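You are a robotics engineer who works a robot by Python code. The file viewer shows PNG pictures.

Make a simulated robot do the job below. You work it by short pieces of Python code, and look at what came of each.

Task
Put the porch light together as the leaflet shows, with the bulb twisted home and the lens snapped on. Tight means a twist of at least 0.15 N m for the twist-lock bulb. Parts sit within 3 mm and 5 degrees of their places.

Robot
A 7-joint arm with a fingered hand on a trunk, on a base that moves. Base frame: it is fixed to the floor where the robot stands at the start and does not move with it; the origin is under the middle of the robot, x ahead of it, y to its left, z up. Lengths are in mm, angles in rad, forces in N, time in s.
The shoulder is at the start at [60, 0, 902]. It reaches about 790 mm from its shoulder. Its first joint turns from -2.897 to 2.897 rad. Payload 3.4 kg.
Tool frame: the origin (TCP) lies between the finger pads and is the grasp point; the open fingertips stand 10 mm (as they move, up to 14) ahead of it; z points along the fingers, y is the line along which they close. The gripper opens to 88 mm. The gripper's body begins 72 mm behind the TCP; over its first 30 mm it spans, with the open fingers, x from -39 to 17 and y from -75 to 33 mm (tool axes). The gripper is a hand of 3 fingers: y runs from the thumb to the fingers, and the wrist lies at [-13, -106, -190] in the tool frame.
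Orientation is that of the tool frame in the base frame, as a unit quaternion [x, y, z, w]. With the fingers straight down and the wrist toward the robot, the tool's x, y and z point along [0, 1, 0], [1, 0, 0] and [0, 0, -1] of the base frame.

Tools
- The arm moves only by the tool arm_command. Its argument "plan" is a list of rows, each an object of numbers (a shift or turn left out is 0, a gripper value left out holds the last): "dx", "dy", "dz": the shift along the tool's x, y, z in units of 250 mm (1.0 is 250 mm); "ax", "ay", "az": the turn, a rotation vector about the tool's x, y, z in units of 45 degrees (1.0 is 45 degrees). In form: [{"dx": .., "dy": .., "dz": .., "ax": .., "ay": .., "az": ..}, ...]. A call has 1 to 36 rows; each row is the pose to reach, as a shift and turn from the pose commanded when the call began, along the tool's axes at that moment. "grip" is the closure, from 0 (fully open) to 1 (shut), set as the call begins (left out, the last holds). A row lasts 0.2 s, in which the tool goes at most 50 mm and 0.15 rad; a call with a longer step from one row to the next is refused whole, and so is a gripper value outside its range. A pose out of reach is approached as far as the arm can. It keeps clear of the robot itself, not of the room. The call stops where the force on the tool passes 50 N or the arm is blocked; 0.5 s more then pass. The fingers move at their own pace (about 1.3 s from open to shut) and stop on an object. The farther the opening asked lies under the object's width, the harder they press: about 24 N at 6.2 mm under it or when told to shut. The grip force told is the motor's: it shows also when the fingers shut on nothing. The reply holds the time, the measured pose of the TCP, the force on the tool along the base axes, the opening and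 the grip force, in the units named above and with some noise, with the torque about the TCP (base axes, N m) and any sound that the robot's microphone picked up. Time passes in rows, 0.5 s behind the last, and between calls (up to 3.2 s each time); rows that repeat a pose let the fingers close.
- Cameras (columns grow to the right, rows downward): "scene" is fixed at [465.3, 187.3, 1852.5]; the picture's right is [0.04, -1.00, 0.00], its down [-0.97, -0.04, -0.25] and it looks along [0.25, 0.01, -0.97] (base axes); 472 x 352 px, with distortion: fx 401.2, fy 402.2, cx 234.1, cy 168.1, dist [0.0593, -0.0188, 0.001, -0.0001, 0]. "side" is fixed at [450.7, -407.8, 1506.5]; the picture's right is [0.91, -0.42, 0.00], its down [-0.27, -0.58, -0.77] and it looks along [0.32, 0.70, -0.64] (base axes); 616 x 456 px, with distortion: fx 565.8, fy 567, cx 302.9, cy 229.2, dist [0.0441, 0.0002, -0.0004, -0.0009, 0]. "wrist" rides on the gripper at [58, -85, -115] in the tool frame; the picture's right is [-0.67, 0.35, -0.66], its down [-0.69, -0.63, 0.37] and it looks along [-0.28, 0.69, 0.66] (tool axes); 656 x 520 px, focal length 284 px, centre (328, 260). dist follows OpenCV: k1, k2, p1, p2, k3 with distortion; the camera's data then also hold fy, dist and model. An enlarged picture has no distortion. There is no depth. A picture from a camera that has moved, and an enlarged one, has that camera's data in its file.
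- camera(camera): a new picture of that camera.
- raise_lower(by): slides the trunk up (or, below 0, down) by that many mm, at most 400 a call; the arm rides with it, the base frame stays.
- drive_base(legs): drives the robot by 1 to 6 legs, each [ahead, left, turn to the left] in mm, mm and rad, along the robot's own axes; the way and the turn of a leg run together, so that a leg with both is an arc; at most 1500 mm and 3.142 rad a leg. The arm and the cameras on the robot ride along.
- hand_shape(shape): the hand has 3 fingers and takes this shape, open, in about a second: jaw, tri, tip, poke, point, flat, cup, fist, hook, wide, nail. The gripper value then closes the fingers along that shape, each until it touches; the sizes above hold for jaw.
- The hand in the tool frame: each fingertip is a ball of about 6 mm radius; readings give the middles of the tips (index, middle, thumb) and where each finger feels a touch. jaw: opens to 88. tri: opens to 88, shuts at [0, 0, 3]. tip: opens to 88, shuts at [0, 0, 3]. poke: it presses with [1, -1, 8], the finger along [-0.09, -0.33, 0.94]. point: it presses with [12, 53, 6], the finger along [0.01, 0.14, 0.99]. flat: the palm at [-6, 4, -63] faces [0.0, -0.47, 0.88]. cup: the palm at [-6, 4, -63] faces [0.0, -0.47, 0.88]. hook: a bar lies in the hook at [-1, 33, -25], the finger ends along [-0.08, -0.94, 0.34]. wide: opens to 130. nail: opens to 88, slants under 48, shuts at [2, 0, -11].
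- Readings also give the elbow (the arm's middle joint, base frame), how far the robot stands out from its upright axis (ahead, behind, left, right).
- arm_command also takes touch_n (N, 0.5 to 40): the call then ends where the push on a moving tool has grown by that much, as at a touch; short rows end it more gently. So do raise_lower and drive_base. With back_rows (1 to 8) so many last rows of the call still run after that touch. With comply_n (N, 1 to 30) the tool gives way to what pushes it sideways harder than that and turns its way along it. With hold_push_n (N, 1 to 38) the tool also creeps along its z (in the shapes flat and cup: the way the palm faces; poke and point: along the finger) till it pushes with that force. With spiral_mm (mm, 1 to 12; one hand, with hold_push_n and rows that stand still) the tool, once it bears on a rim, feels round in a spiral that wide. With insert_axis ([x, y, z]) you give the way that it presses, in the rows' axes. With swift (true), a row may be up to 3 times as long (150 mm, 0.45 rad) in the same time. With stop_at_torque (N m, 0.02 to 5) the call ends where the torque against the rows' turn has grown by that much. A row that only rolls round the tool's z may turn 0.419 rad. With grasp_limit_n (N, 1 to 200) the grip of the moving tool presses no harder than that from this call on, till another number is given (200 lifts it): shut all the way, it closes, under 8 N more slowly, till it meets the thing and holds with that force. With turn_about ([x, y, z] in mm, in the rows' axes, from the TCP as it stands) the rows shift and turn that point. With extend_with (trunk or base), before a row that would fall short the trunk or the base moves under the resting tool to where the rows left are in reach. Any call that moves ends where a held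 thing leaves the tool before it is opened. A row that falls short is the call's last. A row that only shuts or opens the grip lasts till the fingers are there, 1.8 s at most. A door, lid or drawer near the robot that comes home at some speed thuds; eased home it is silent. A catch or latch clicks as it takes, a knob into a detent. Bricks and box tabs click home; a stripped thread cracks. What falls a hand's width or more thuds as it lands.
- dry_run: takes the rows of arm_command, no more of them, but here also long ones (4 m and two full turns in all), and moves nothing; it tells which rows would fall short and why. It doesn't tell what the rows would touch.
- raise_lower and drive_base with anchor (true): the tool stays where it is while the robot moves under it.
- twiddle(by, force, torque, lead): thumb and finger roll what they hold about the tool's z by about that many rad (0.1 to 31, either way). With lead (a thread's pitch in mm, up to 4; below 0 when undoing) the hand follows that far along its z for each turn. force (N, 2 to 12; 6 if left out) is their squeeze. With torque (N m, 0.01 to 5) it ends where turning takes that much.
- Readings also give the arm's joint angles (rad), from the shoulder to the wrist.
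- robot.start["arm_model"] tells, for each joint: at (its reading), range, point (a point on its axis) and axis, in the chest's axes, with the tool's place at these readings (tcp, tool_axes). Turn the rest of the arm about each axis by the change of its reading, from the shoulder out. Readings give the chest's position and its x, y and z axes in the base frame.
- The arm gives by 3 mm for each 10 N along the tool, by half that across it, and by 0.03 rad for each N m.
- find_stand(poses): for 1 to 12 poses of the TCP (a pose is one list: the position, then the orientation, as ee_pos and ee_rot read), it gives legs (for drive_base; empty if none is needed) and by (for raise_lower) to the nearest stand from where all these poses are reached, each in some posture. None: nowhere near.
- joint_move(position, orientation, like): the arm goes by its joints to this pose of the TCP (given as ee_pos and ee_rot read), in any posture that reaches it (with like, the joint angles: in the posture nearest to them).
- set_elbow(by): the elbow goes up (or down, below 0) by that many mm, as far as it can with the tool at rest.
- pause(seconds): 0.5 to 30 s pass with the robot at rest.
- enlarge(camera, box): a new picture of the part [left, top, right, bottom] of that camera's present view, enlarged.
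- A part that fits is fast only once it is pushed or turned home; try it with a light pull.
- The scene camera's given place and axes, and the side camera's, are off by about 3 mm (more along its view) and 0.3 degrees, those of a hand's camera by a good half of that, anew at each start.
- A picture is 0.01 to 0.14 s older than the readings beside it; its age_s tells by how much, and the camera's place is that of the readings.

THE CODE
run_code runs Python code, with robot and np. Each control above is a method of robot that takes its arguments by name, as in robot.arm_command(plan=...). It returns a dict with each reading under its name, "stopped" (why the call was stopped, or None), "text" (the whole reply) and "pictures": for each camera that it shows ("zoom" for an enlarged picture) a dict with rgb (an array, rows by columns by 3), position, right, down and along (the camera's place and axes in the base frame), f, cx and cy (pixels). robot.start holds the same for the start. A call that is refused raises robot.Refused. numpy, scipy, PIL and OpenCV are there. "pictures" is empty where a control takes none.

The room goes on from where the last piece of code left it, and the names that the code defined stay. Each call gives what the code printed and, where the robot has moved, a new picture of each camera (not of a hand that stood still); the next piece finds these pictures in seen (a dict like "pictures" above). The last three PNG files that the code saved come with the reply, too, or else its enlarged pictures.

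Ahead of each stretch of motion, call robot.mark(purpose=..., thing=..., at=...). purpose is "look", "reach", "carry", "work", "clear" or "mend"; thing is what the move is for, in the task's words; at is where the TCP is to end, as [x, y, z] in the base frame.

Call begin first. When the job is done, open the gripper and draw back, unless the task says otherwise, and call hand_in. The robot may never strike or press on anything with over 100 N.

Request:
begin()

```text
The code runs in /workdir/runs/start0.
time_s: 0.0
ee_pos: [470.2, 303.2, 1105.0]
ee_rot: [0.707, 0.707, 0.0, 0.001]
force: [1.1, 0.1, 0.0]
ft_torque: [-0.03, 0.0, -0.03]
grip_width: 87.5
finger_force: 0.0
shape: jaw
fingertips: [[5.0, 49.0, 1.4], [-8.8, 49.7, 3.5], [-0.4, -50.2, 0.5]]
joint angles: [-0.67, 0.661, 0.4, 0.309, -0.756, 1.698, 0.642]
elbow: [196.2, 124.4, 1090.3]
trunk travel left (down, up): [-375.0, 215.0]
robot x, y, heading: [2.4, -0.4, 0.001]
stands out: [534.0, 245.0, 380.0, 236.0]
chest position: [0.6, 1.4, 901.3]
chest axes: [[1.0, 0.0, 0.0003], [0.0, 1.0, -0.0011], [-0.0003, 0.0011, 1.0]]
at 0 s; pictures: scene, wrist, side
```

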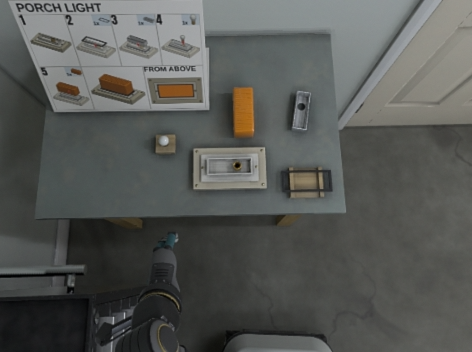

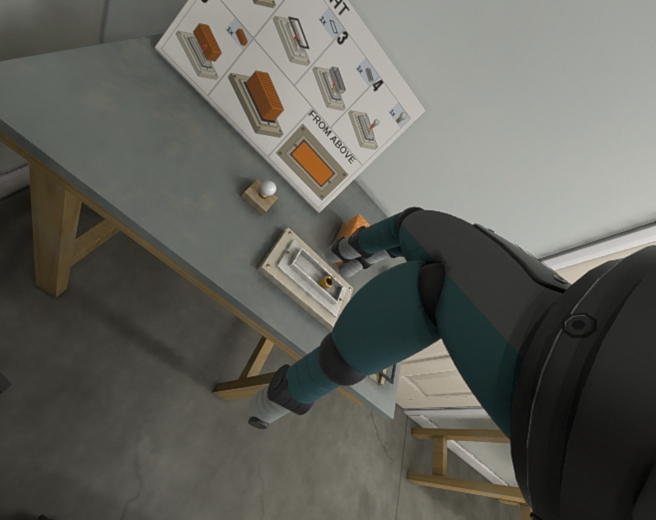

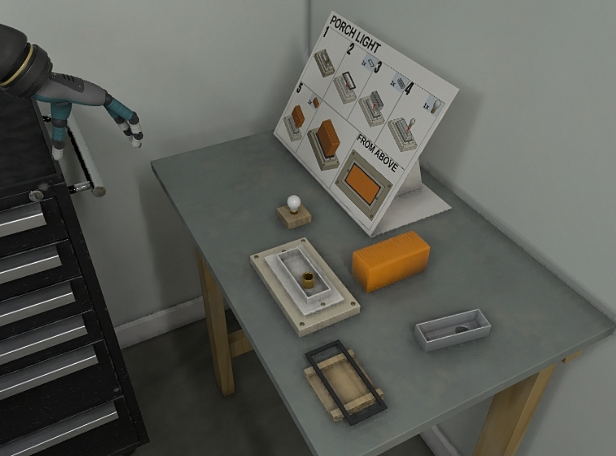

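```python
from PIL import Image
import json
print({k:(v if k not in('pictures',) else list(v)) for k,v in robot.start.items() if k!='text'})
def save(p,name): Image.fromarray(np.asarray(p['rgb']).astype('uint8')).save(name)
z=robot.enlarge(camera='scene',box=[0,0,110,115]); p=z['pictures']['zoom']; save(p,'a.png'); print(p['rgb'].shape,{k:v for k,v in p.items() if k!='rgb'})
z=robot.enlarge(camera='scene',box=[100,0,215,115]); p=z['pictures']['zoom']; save(p,'b.png')
z=robot.enlarge(camera='side',box=[270,5,470,240]); p=z['pictures']['zoom']; save(p,'c.png')
```

```text
{'stopped': None, 'time_s': 0.0, 'ee_pos': [470.2, 303.2, 1105.0], 'ee_rot': [0.707, 0.707, 0.0, 0.001], 'force': [1.1, 0.1, 0.0], 'ft_torque': [-0.03, 0.0, -0.03], 'grip_width': 87.5, 'finger_force': 0.0, 'shape': 'jaw', 'fingertips': [[5.0, 49.0, 1.4], [-8.8, 49.7, 3.5], [-0.4, -50.2, 0.5]], 'joint angles': [-0.67, 0.661, 0.4, 0.309, -0.756, 1.698, 0.642], 'elbow': [196.2, 124.4, 1090.3], 'trunk travel left (down, up)': [-375.0, 215.0], 'robot x, y, heading': [2.4, -0.4, 0.001], 'stands out': [534.0, 245.0, 380.0, 236.0], 'chest position': [0.6, 1.4, 901.3], 'chest axes': [[1.0, 0.0, 0.0003], [0.0, 1.0, -0.0011], [-0.0003, 0.0011, 1.0]], 'pictures': ['scene', 'wrist', 'side'], 'arm_model': {'at': [-0.67056, 0.66061, 0.40038, 0.30962, -0.7559, 1.69733, 0.64211], 'range': [[-2.86234, 2.86234], [-1.46608, 2.05949], [-2.56563, 2.56563], [0.03491, 2.56563], [-2.86234, 2.86234], [-2.00713, 2.00713], [-3.00197, 3.00197]], 'point': [[60.2, -0.8, -153.2], [60.2, -1.0, 0.3], [97.8, 28.7, 62.0], [196.7, 124.0, 186.7], [246.5, 162.3, 271.0], [364.3, 287.6, 393.6], [406.5, 287.7, 337.7]], 'axis': [[-0.0003, 0.0011, -1.0], [-0.6214, 0.7835, 0.001], [0.481, 0.3805, 0.7899], [-0.8133, 0.53, 0.24], [0.5579, 0.5933, 0.5803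], [-0.4785, 0.8013, -0.3592], [0.6023, 0.0018, -0.7983]], 'slides': [False, False, False, False, False, False, False], 'tcp': [470.3, 300.7, 203.9], 'tool_axes': [[-0.0005, 1.0, 0.0019], [1.0, 0.0005, 0.0006], [0.0006, 0.0019, -1.0]]}}
(351, 472, 3) {'position': array([ 465.3,  187.3, 1852.5]), 'right': array([ 0.0373, -0.9993,  0.    ]), 'down': array([-0.9678, -0.0361, -0.2493]), 'along': array([ 0.2491,  0.0093, -0.9684]), 'f': 1241.7, 'cx': 761.2, 'cy': 512.2, 'age_s': 0.089}
at 0 s; pictures: a.png, b.png, c.png
```

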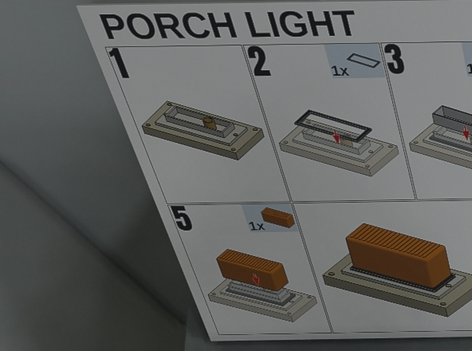

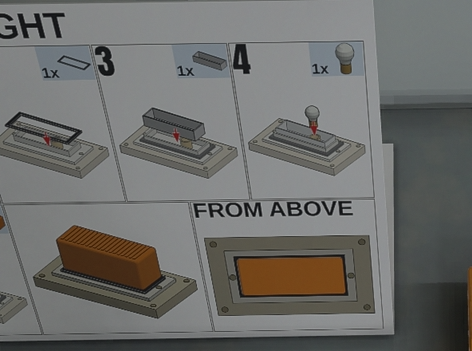

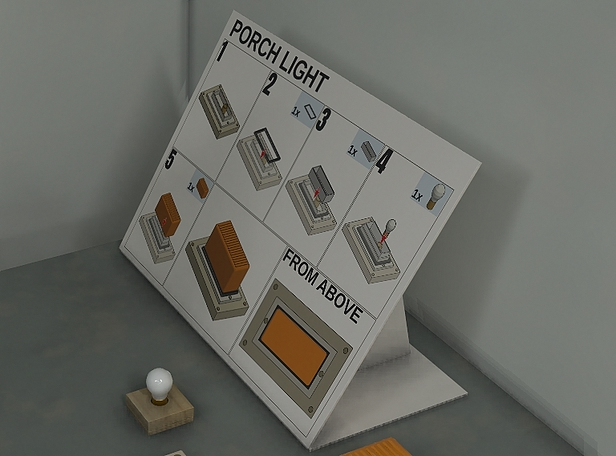

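```python
def zoom(cam,box,name=None,scale=1):
    z=robot.enlarge(camera=cam,box=box); p=z['pictures']['zoom']
    if name:
        im=Image.fromarray(np.asarray(p['rgb']).astype('uint8'))
        if scale!=1: im=im.resize((int(im.width*scale),int(im.height*scale)),Image.LANCZOS)
        im.save(name)
    return p
a=zoom('scene',[25,10,115,70],'a.png',2)
b=zoom('scene',[110,10,200,70],'b.png',2)
c=zoom('scene',[45,60,145,112],'c.png',2)
```

```text
at 0 s; pictures: a.png, b.png, c.png
```

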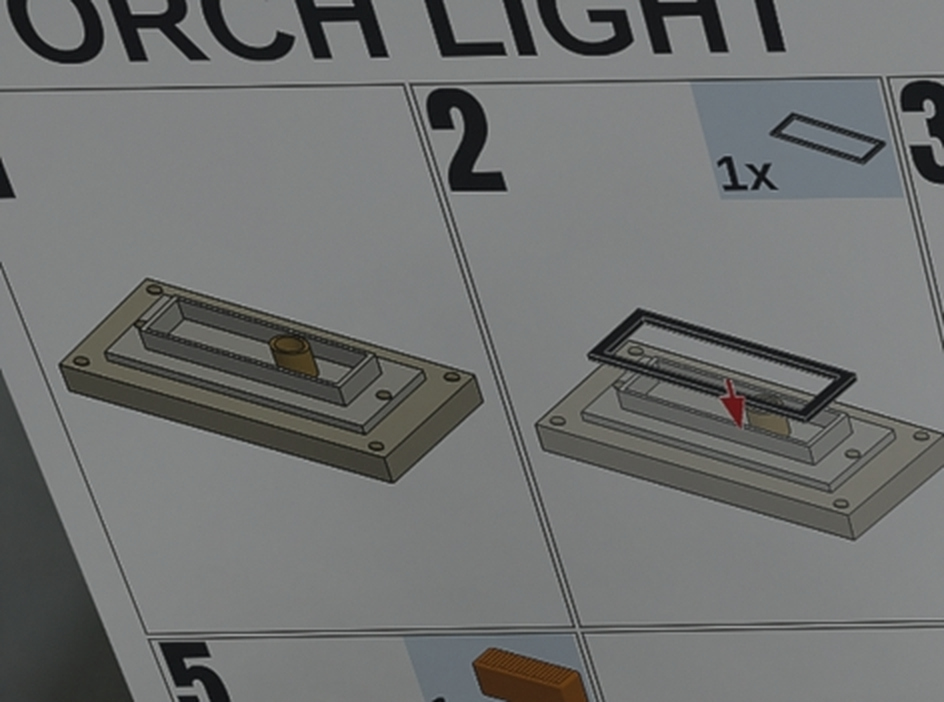

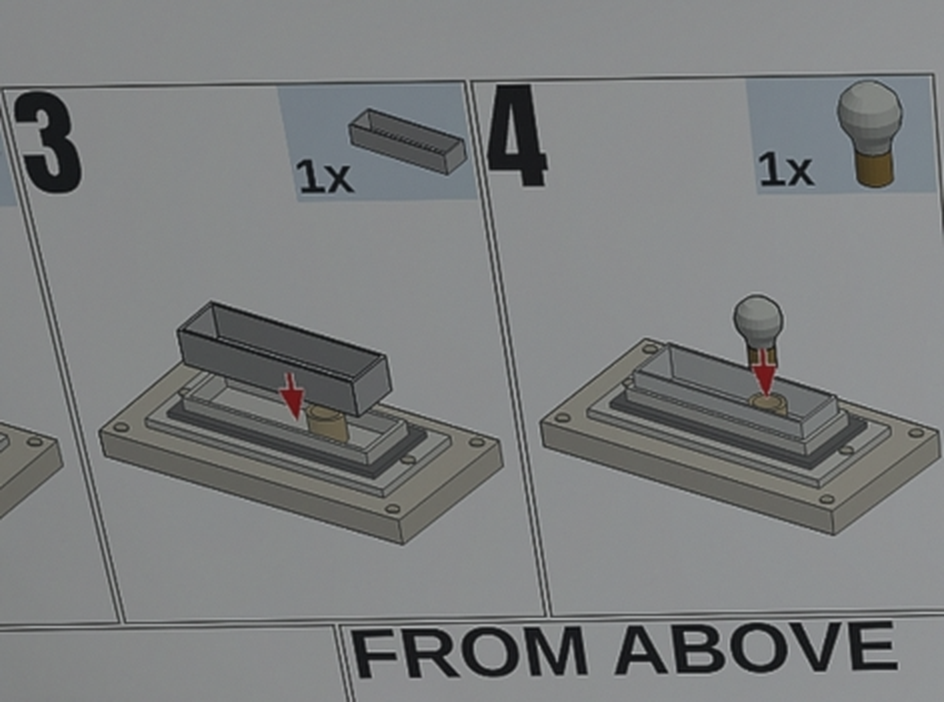

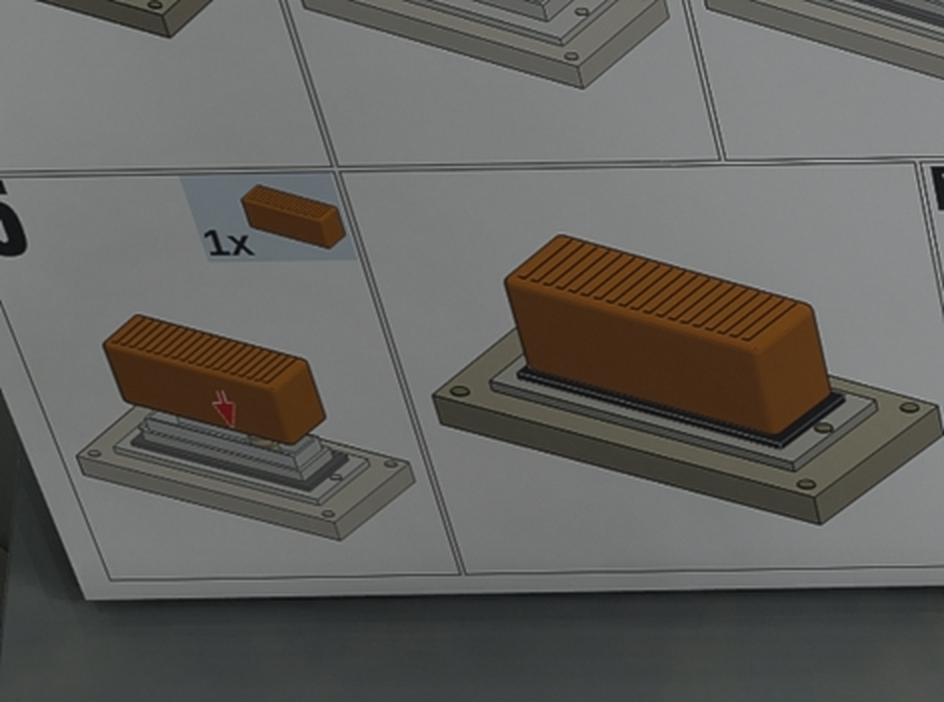

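```python
s_base=zoom('scene',[188,135,272,198],'a.png',2)
s_gask=zoom('scene',[268,152,346,210],'b.png',2)
s_refl=zoom('scene',[222,76,322,146],'c.png',2)
```

```text
at 0 s; pictures: a.png, b.png, c.png
```

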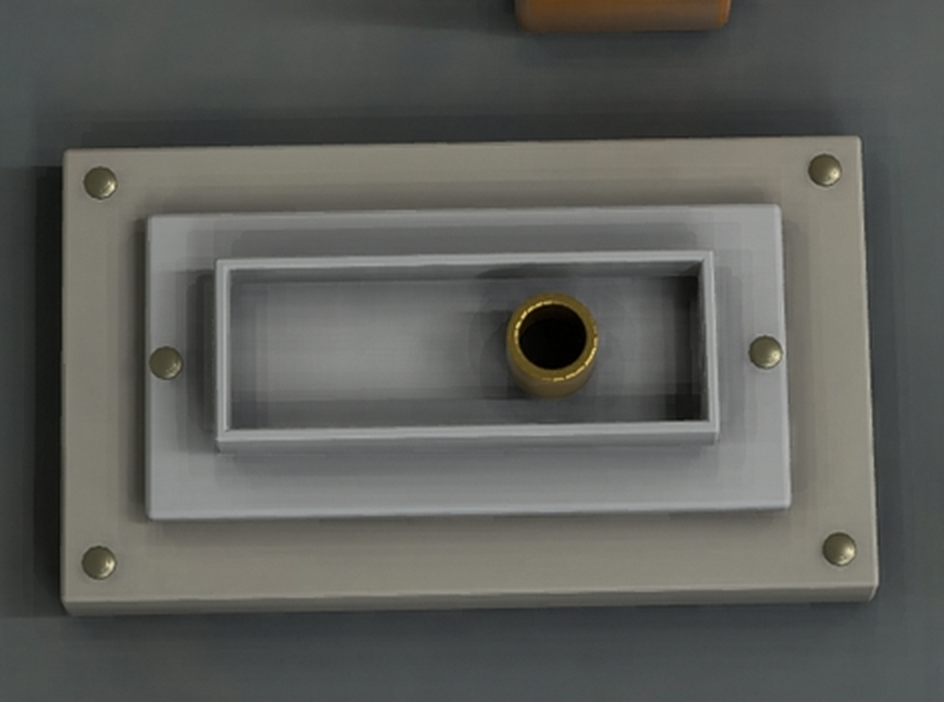

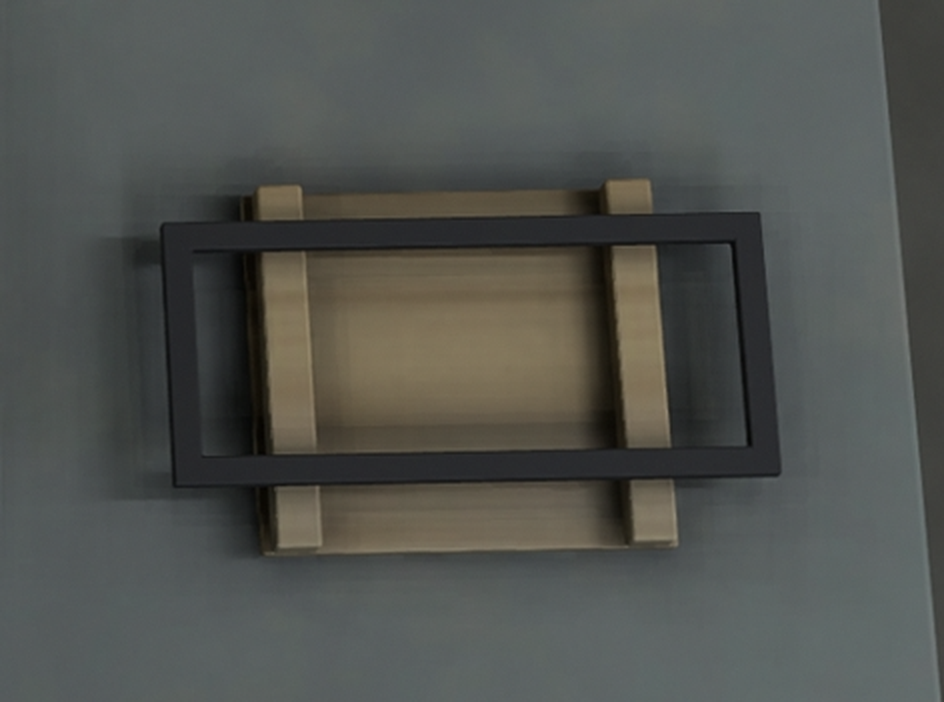

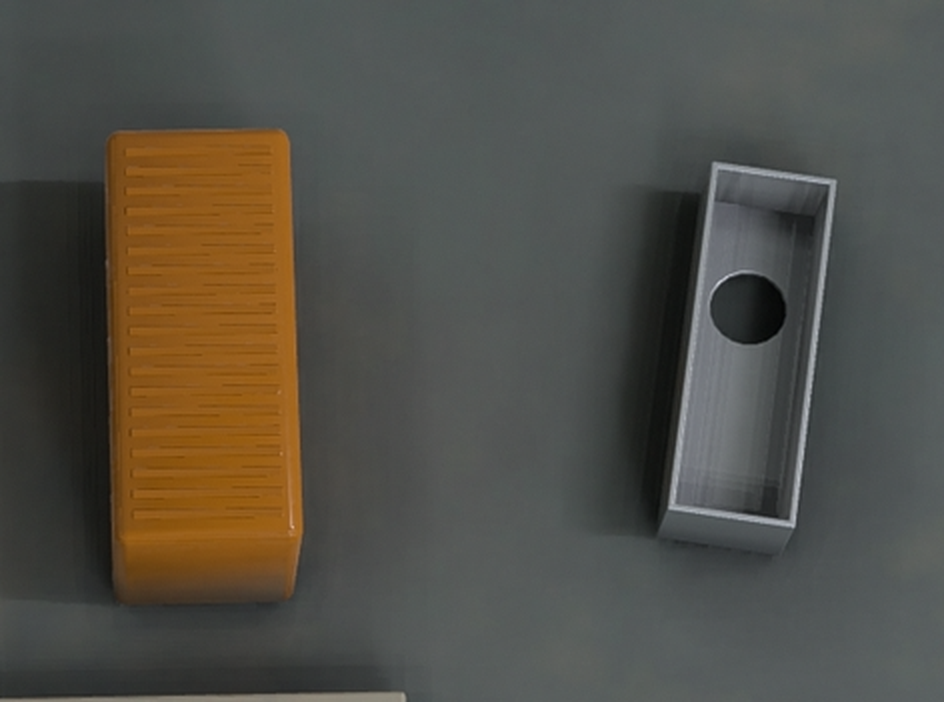

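```python
d_base=zoom('side',[240,230,375,340],'a.png',2)
d_gask=zoom('side',[280,330,410,430],'b.png',2)
d_refl=zoom('side',[345,222,505,360],'c.png',2)
```

```text
at 0 s; pictures: a.png, b.png, c.png
```

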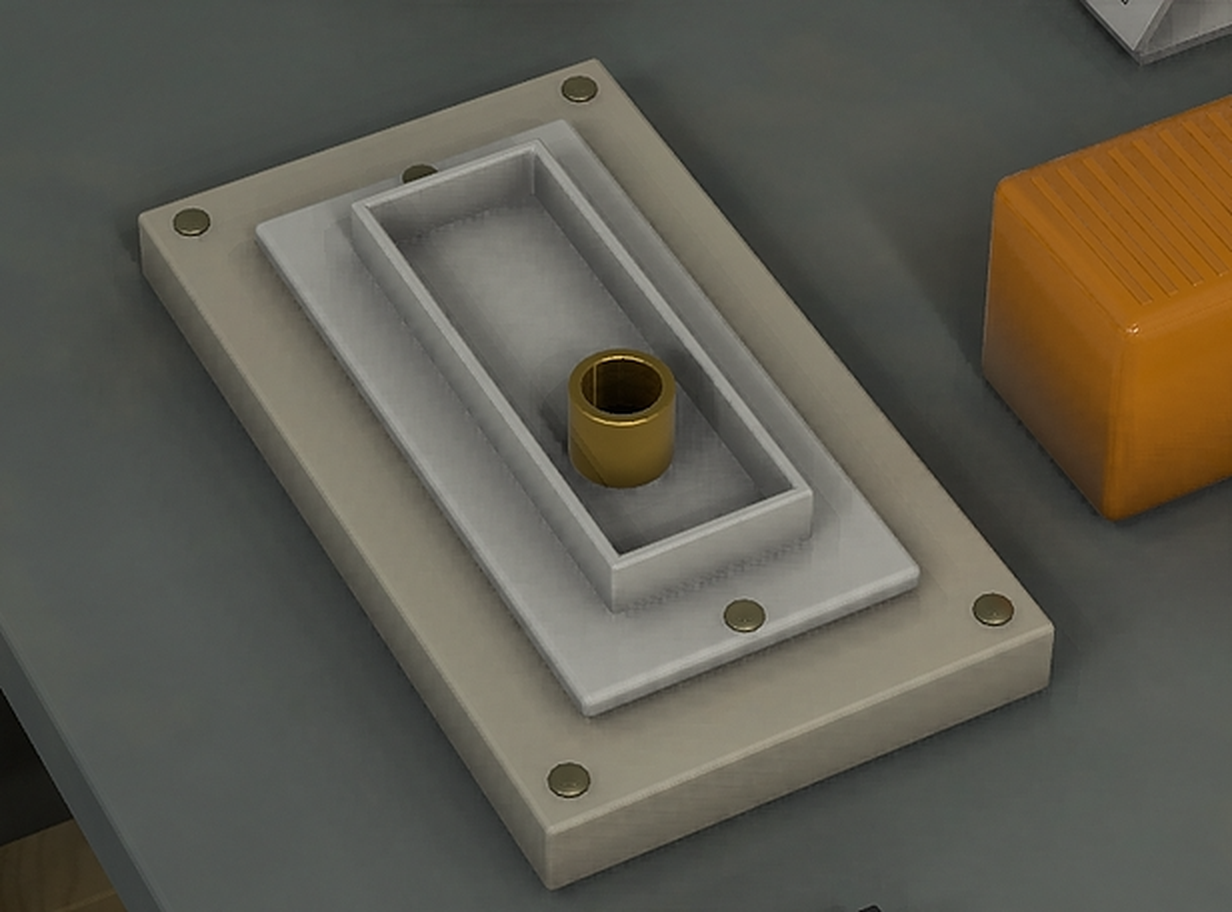

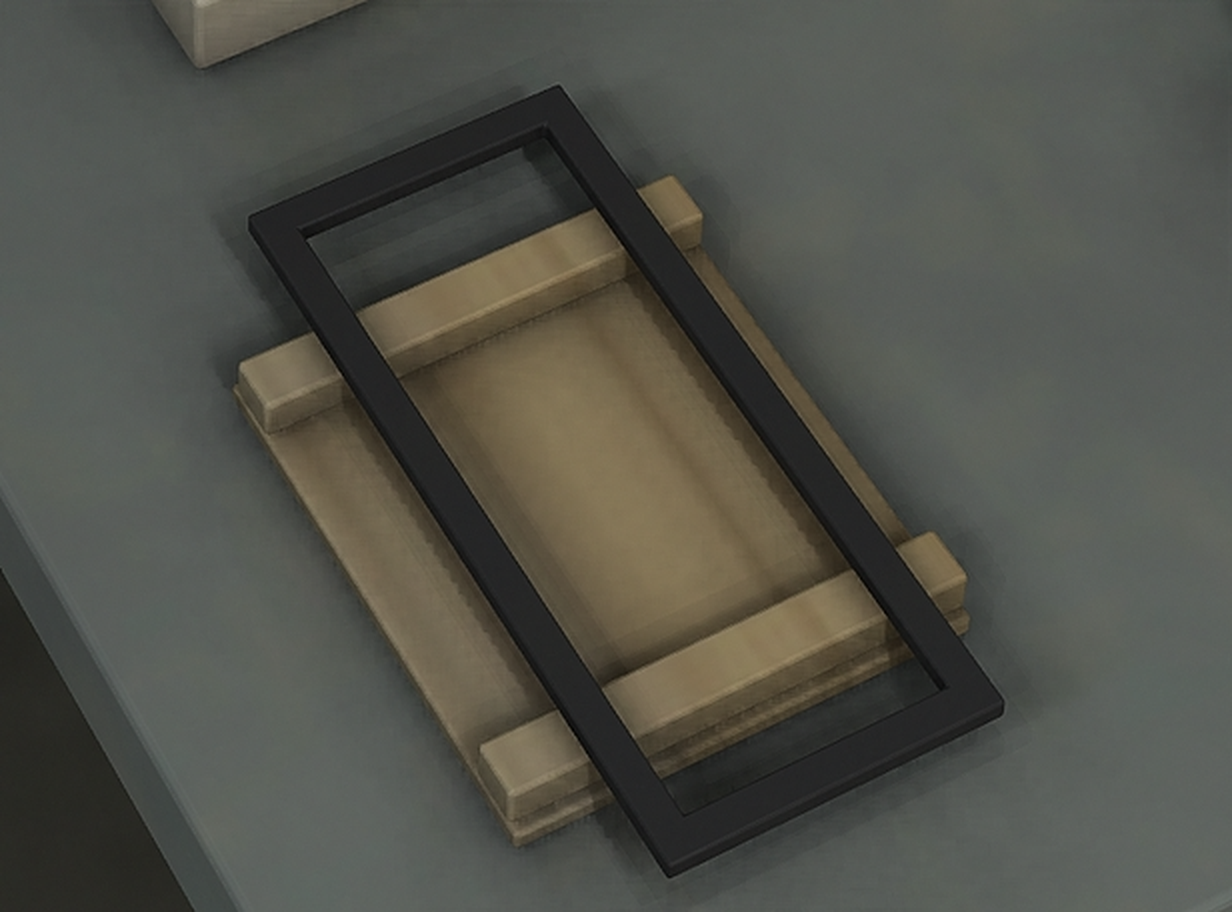

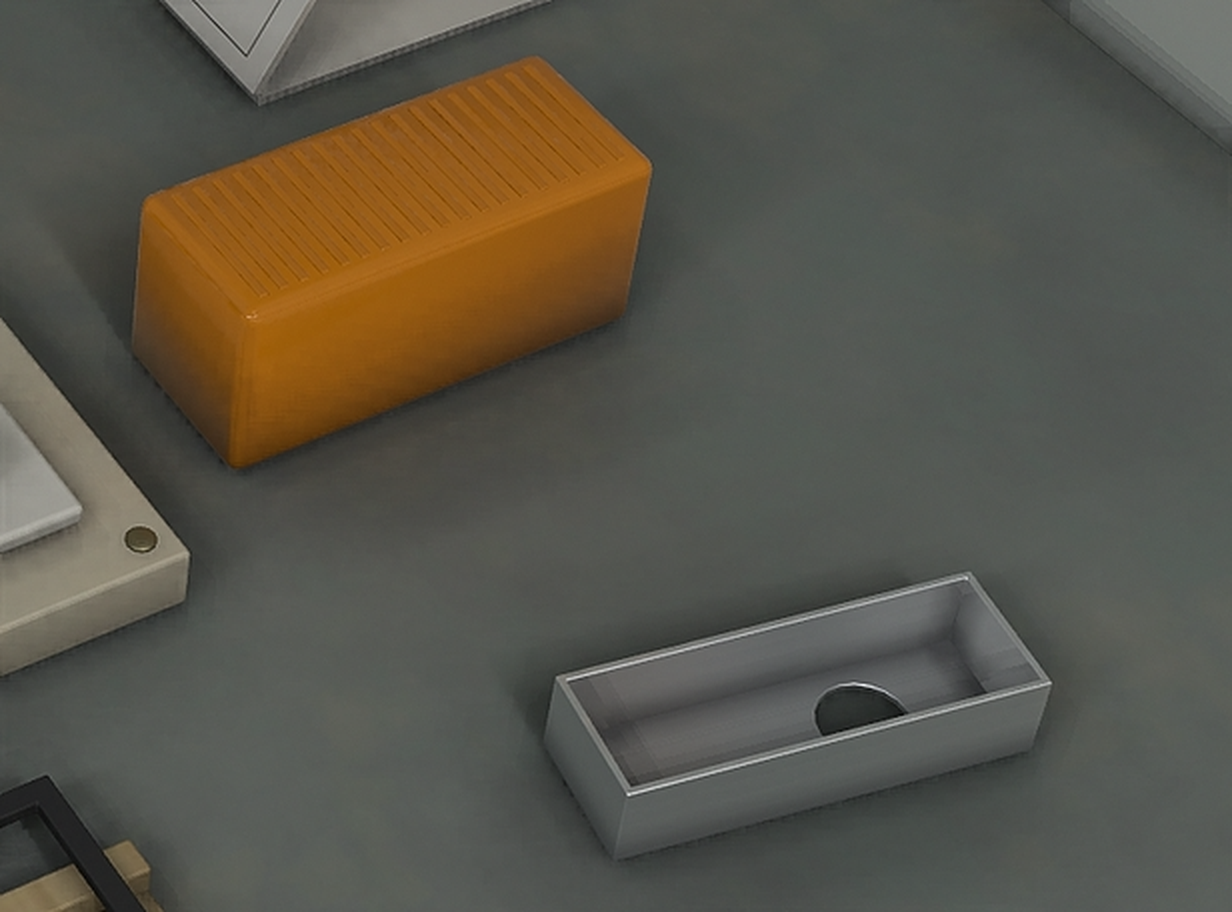

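```python
s_bulb=zoom('scene',[145,125,185,160],'a.png',2)
d_bulb=zoom('side',[265,188,325,234],'b.png',2)
def ray(p,u,v,s=2):
    u=(u+0.5)/s-0.5; v=(v+0.5)/s-0.5
    d=np.array(p['along'])+np.array(p['right'])*(u-p['cx'])/p['f']+np.array(p['down'])*(v-p['cy'])/p['f']
    return np.array(p['position'],float), d/np.linalg.norm(d)
def tri(*rs):
    A=np.zeros((3,3));b=np.zeros(3)
    for o,d in rs:
        M=np.eye(3)-np.outer(d,d);A+=M;b+=M@o
    X=np.linalg.solve(A,b)
    return X,[np.linalg.norm(np.cross(X-o,d)) for o,d in rs]
def onz(r,z):
    o,d=r; return o+d*(z-o[2])/d[2]
def proj(p,X,s=2):
    q=np.array(X)-p['position']; z=q@p['along']
    return np.array([(p['cx']+p['f']*(q@p['right'])/z+.5)*s-.5,(p['cy']+p['f']*(q@p['down'])/z+.5)*s-.5])
np.set_printoptions(precision=1,suppress=True,linewidth=150)
def T(n,p1,a,p2,b):
    X,e=tri(ray(p1,*a),ray(p2,*b)); print(n,X,np.round(e,1)); return X
for n,a,b in [('screw far-left',(100,183),(579,88)),('screw near-left',(99,563),(191,221)),('screw far-right',(824,170),(993,608)),('screw near-right',(839,550),(569,779)),('screw mid right',(765,352),(744,615)),
 ('wall FL',(217,259),(537,139)),('wall NL',(217,437),(351,205)),('wall FR',(713,251),(812,491)),('wall NR',(718,430),(614,567)),('socket',(553,337),(621,386)),
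 ('plate FL',(148,215),(567,119)),('plate NL',(148,516),(256,228)),('plate FR',(780,205),(919,571)),('plate NR',(791,505),(586,705)),
 ('board NR',(879,584),(549,833)),('board NRb',(876,599),(551,890))]:
    T(n,s_base,a,d_base,b)
for n,a,b in [('g FL',(161,224),(559,85)),('g NL',(173,484),(248,218)),('g FR',(760,212),(1003,702)),('g NR',(781,472),(670,868)),
 ('gi FL',(192,251),(546,124)),('gi NL',(201,457),(300,231)),('gi FR',(735,240),(949,686)),('gi NR',(751,446),(684,815)),
 ('rail NL',(277,545),(239,363)),('rail NR',(677,541),(511,795)),('rail FR',(650,180),(966,575)),('plate',(679,546),(518,838))]:
    T(n,s_gask,a,d_gask,b)
for n,a,b in [('r FL',(713,162),(970,572)),('r FR',(837,180),(1052,683)),('r NL',(667,509),(556,677)),('r NR',(796,526),(628,796)),('r NRb',(783,555),(617,859)),('r NLb',(657,537),(544,738)),
 ('l NRb',(293,600),(236,468)),('l NR',(297,533),(250,316)),('l FR',(288,131),(651,164)),('l FL',(109,133),(538,57)),('l NL',(118,537),(145,201))]:
    T(n,s_refl,a,d_refl,b)
```

```text
screw far-left [772.2 298.2 828.7] [1.5 1.5]
screw near-left [679.5 292.8 829.4] [1.4 1.4]
screw far-right [781.9 125.6 828.3] [1.3 1.3]
screw near-right [689.1 120.3 828.7] [1.3 1.3]
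screw mid right [734.6 139.  834.6] [1.2 1.2]
wall FL [749.  267.8 847.2] [1.2 1.2]
wall NL [706.1 265.6 846.7] [0.9 0.9]
wall FR [755.3 152.2 847.2] [1.3 1.3]
wall NR [712.2 150.  847.3] [1.1 1.1]
socket [731.6 188.8 852.6] [1.2 1.2]
plate FL [763.7 285.9 832.7] [1.6 1.6]
plate NL [690.3 281.7 832.6] [1.2 1.2]
plate FR [771.1 136.2 833.3] [1.2 1.2]
plate NR [698.2 132.  833.2] [1. 1.]
board NR [681.1 110.8 827.7] [0.8 0.8]
board NRb [681.  110.3 811.9] [1. 1.]
g FL [729.   72.7 825.2] [1.3 1.3]
g NL [671.3  69.7 824.8] [0.9 0.9]
g FR [736.2 -57.5 824.9] [0.9 0.9]
g NR [678.6 -60.8 824.4] [0.7 0.7]
gi FL [723.1  66.  825.7] [1.3 1.3]
gi NL [677.6  63.7 825. ] [1.1 1.1]
gi FR [729.9 -52.  825.1] [1.1 1.1]
gi NR [684.2 -54.4 825. ] [0.9 0.9]
rail NL [659.4  46.9 821.4] [0.8 0.8]
rail NR [663.7 -38.9 821.2] [1.1 1.1]
rail FR [743.7 -34.5 821.5] [1.1 1.1]
plate [664.2 -41.2 812.8] [1. 1.]
r FL [955.1  30.2 832.2] [1.7 1.7]
r FR [950.5  -5.9 832.6] [1.6 1.6]
r NL [846.8  43.7 832.5] [1.5 1.5]
r NR [842.4   7.2 832.9] [1.1 1.1]
r NRb [842.3   6.9 810.3] [1.7 1.7]
r NLb [846.3  43.5 810.9] [1.7 1.7]
l NRb [822.4 148.8 812.9] [1.7 1.7]
l NR [823.4 150.2 865. ] [1.1 1.1]
l FR [944.  155.7 865.6] [1.5 1.5]
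l FL [943.  206.4 862.9] [1.7 1.7]
l NL [821.1 199.5 863.3] [1.1 1.1]
at 0 s; pictures: a.png, b.png
```

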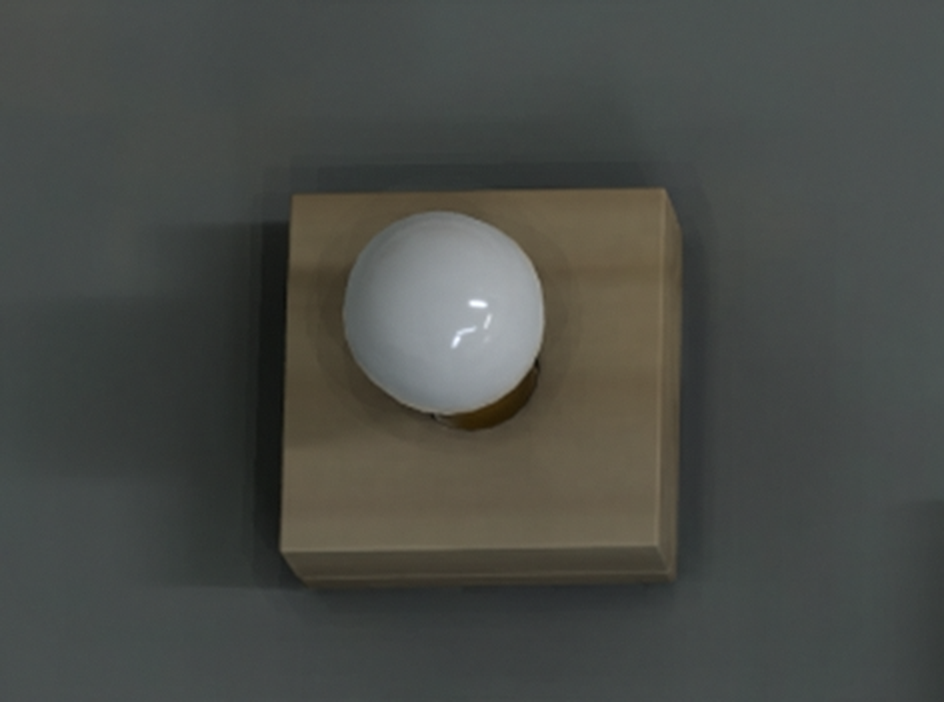

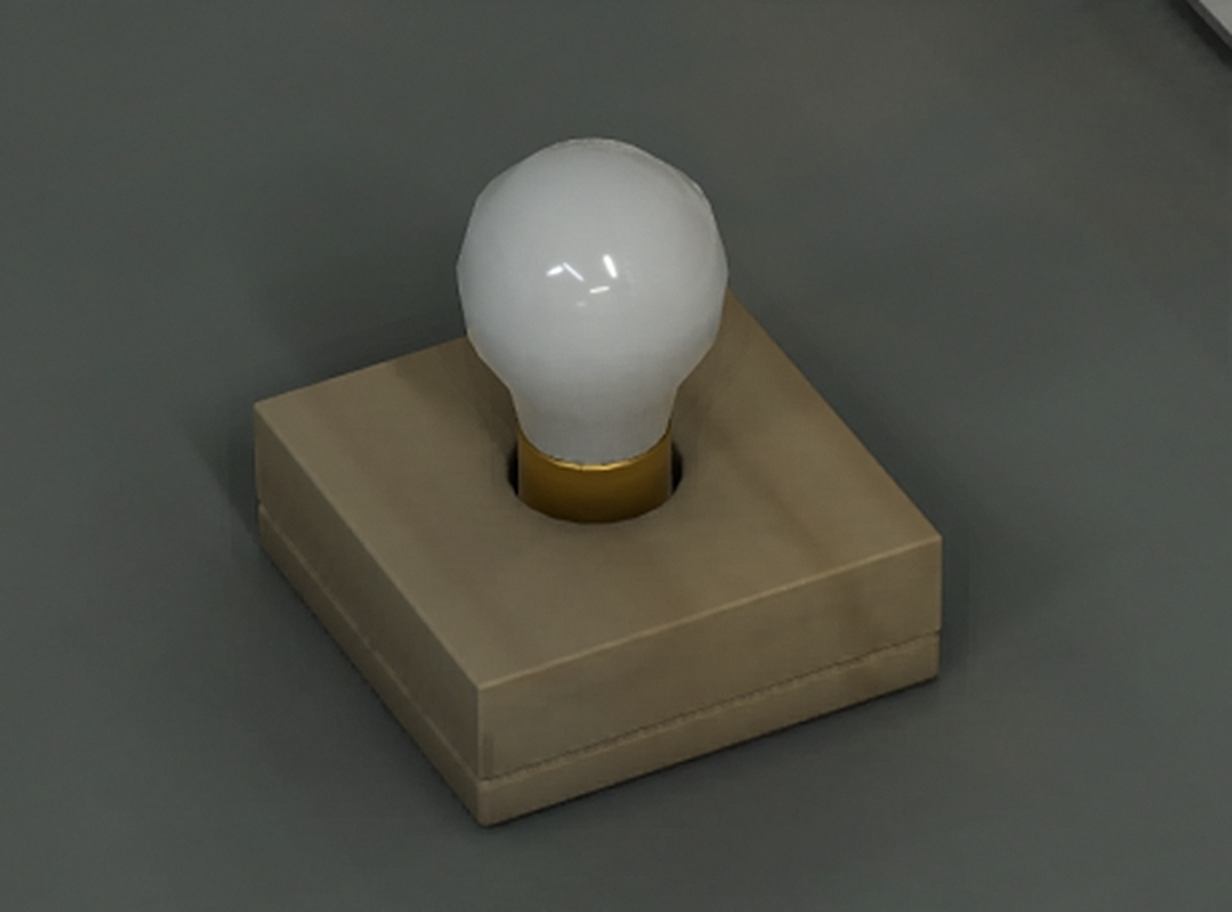

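```python
import cv2
from scipy.spatial.transform import Rotation as Rot
for n,a,b in [('bulb c',(444,312),(592,271)),('blk NL',(281,551),(254,405)),('blk NR',(659,544),(480,686)),('blk FR',(666,189),(941,535)),('blk NRb',(676,579),(484,826))]:
    T(n,s_bulb,a,d_bulb,b)
X=T('bulb',s_bulb,(444,312),d_bulb,(592,271))
print('bulb dia',200/2/s_bulb['f']*((X-s_bulb['position'])@s_bulb['along']),270/2/d_bulb['f']*((X-d_bulb['position'])@d_bulb['along']), 'cap',152/2/d_bulb['f']*((X-d_bulb['position'])@d_bulb['along']))
S=robot.start['pictures']
print({k:v for k,v in S['scene'].items() if k!='rgb'})
print({k:v for k,v in S['wrist'].items() if k!='rgb'})
def rayd(p,u,v):
    K=np.array([[p['f'],0,p['cx']],[0,p.get('fy',p['f']),p['cy']],[0,0,1]])
    x,y=cv2.undistortPoints(np.array([[[u,v]]],float),K,np.array(p.get('dist',[0,0,0,0,0]),float))[0,0]
    d=np.array(p['along'])+x*np.array(p['right'])+y*np.array(p['down'])
    return np.array(p['position'],float),d/np.linalg.norm(d)
for n,a,b in [('leaflet bottom right',(209,109),(371,236)),('leaflet top left',(8,0),(333,12)),('table NL',(36,217),(152,162)),('table FR',(330,34),(615,322))]:
    print(n,tri(rayd(S['scene'],*a),rayd(S['side'],*b)))
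print('table NR',onz(rayd(S['scene'],346,211),811))
print('leaflet top right?',[onz(rayd(S['side'],460,88),z) for z in (1000,1030,1060)])
for uv in [(84,268),(92,296),(110,222),(290,224),(228,335),(325,337)]:
    print(uv,[onz(rayd(S['scene'],*uv),z) for z in (0,300,900)])
def Ryaw(deg):
    return Rot.from_euler('z',deg,degrees=True)*Rot.from_matrix(np.array([[0,1,0],[1,0,0],[0,0,-1]]).T)
def pose(p,yaw): return list(map(float,p))+list(map(float,Ryaw(yaw).as_quat()))
poses=[pose((704,6,824),3),pose((730,209,838),3),pose((730,209,930),3),pose((899,19,828),83),pose((899,19,900),83),pose((790,370,855),20),pose((731,189,875),45),pose((731,189,875),-45),pose((883,178,850),93),pose((883,178,930),93)]
print(robot.find_stand(poses=poses)['text'])
```

```text
bulb c [791.8 383.7 852.2] [1.7 1.7]
blk NL [765.7 407.5 827.5] [1.7 1.7]
blk NR [768.3 357.3 828.2] [1.6 1.6]
blk FR [818.  360.1 828.1] [1.7 1.7]
blk NRb [768.6 357.6 810.5] [1.5 1.5]
bulb [791.8 383.7 852.2] [1.7 1.7]
bulb dia 26.08435773126997 25.99125490677906 cap 14.632113873445988
{'position': array([ 465.3,  187.3, 1852.5]), 'right': array([ 0., -1.,  0.]), 'down': array([-1. , -0. , -0.2]), 'along': array([ 0.2,  0. , -1. ]), 'f': 401.2, 'cx': 234.1, 'cy': 168.1, 'fy': 402.2, 'dist': array([ 0.1, -0. ,  0. , -0. ,  0. ]), 'model': 'radial', 'age_s': 0.089}
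{'position': array([ 386.1,  360.2, 1220.3]), 'right': array([ 0.3, -0.7,  0.7]), 'down': array([-0.6, -0.7, -0.4]), 'along': array([ 0.7, -0.3, -0.7]), 'f': 284.0, 'cx': 328.0, 'cy': 260.0, 'age_s': 0.092}
leaflet bottom right (array([900.8, 272.8, 813.4]), [np.float64(1.8110905482231647), np.float64(1.8110905482232578)])
leaflet top left (array([1030.6,  705.7, 1070.7]), [np.float64(1.6764349802708318), np.float64(1.6764349802712581)])
table NL (array([587.2, 701.7, 807.8]), [np.float64(1.3717909094130816), np.float64(1.371790909412937)])
table FR (array([1146.5,  -67. ,  812.2]), [np.float64(2.178707484322772), np.float64(2.1787074843229064)])
table NR [629.5 -97.3 811. ]
leaflet top right? [array([1162.6,  405.5, 1000. ]), array([1120.5,  357.3, 1030. ]), array([1078.3,  309.2, 1060. ])]
(84, 268) [array([461.4, 853.1,   0. ]), array([462. , 745.3, 300. ]), array([463.3, 529.6, 900. ])]
(92, 296) [array([345.7, 802.2,   0. ]), array([365.1, 702.6, 300. ]), array([403.8, 503.5, 900. ])]
(110, 222) [array([666.8, 763.5,   0. ]), array([634.1, 670.2, 300. ]), array([568.9, 483.6, 900. ])]
(290, 224) [array([687.2, -61.3,   0. ]), array([651.3, -21. , 300. ]), array([579.4,  59.5, 900. ])]
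(228, 335) [array([207.8, 203.7,   0. ]), array([249.5, 201.1, 300. ]), array([332.9, 195.8, 900. ])]
(325, 337) [array([ 217.2, -208.9,    0. ]), array([ 257.4, -144.7,  300. ]), array([337.7, -16.4, 900. ])]
legs: [[375.0, 0.0, 0.0], [0.0, 0.0, 1.047]]
by: 0.0
at 0 s; pictures: scene, wrist, side
```

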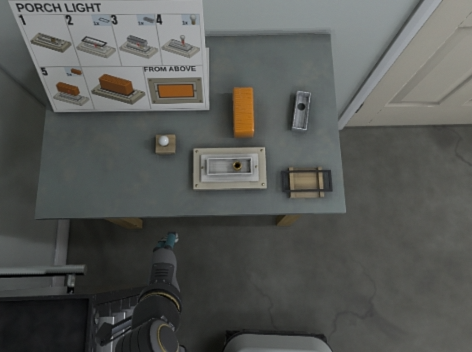

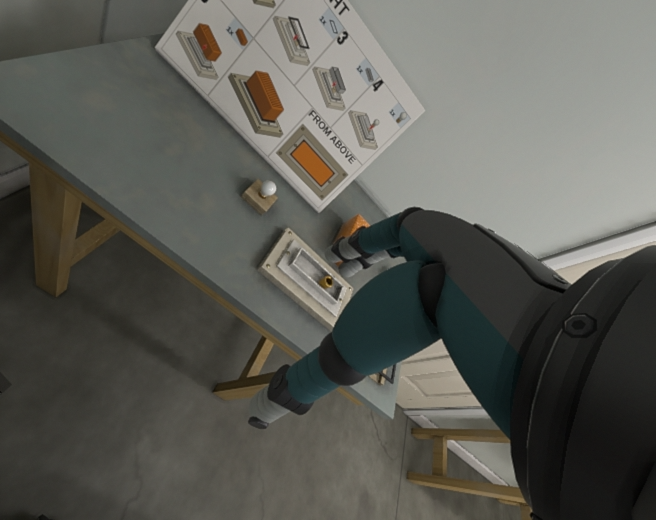

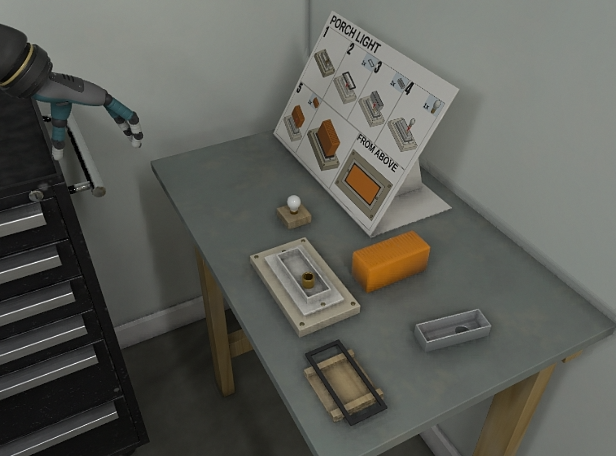

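```python
d_hand0=zoom('side',[30,80,160,176],'a.png',2)
s_hand0=zoom('scene',[135,222,205,274],'b.png',2)
w_base0=zoom('wrist',[230,170,400,335],'c.png',2)
for t in robot.start['fingertips']:
    X=np.array(robot.start['ee_pos'])+Rot.from_quat(robot.start['ee_rot']).apply(t)
    print(X,proj(d_hand0,X),proj(s_hand0,X),proj(w_base0,X))
```

```text
[ 519.2  308.2 1103.7] [949.2 526.9] [463.3 232.9] [783.  516.6]
[ 519.9  294.4 1101.6] [976.8 583.9] [566.9 232.7] [858.  610.4]
[ 420.   302.8 1104.4] [231.9 695.3] [445.  997.3] [ 340.1 1498.3]
at 0 s; pictures: a.png, b.png, c.png
```

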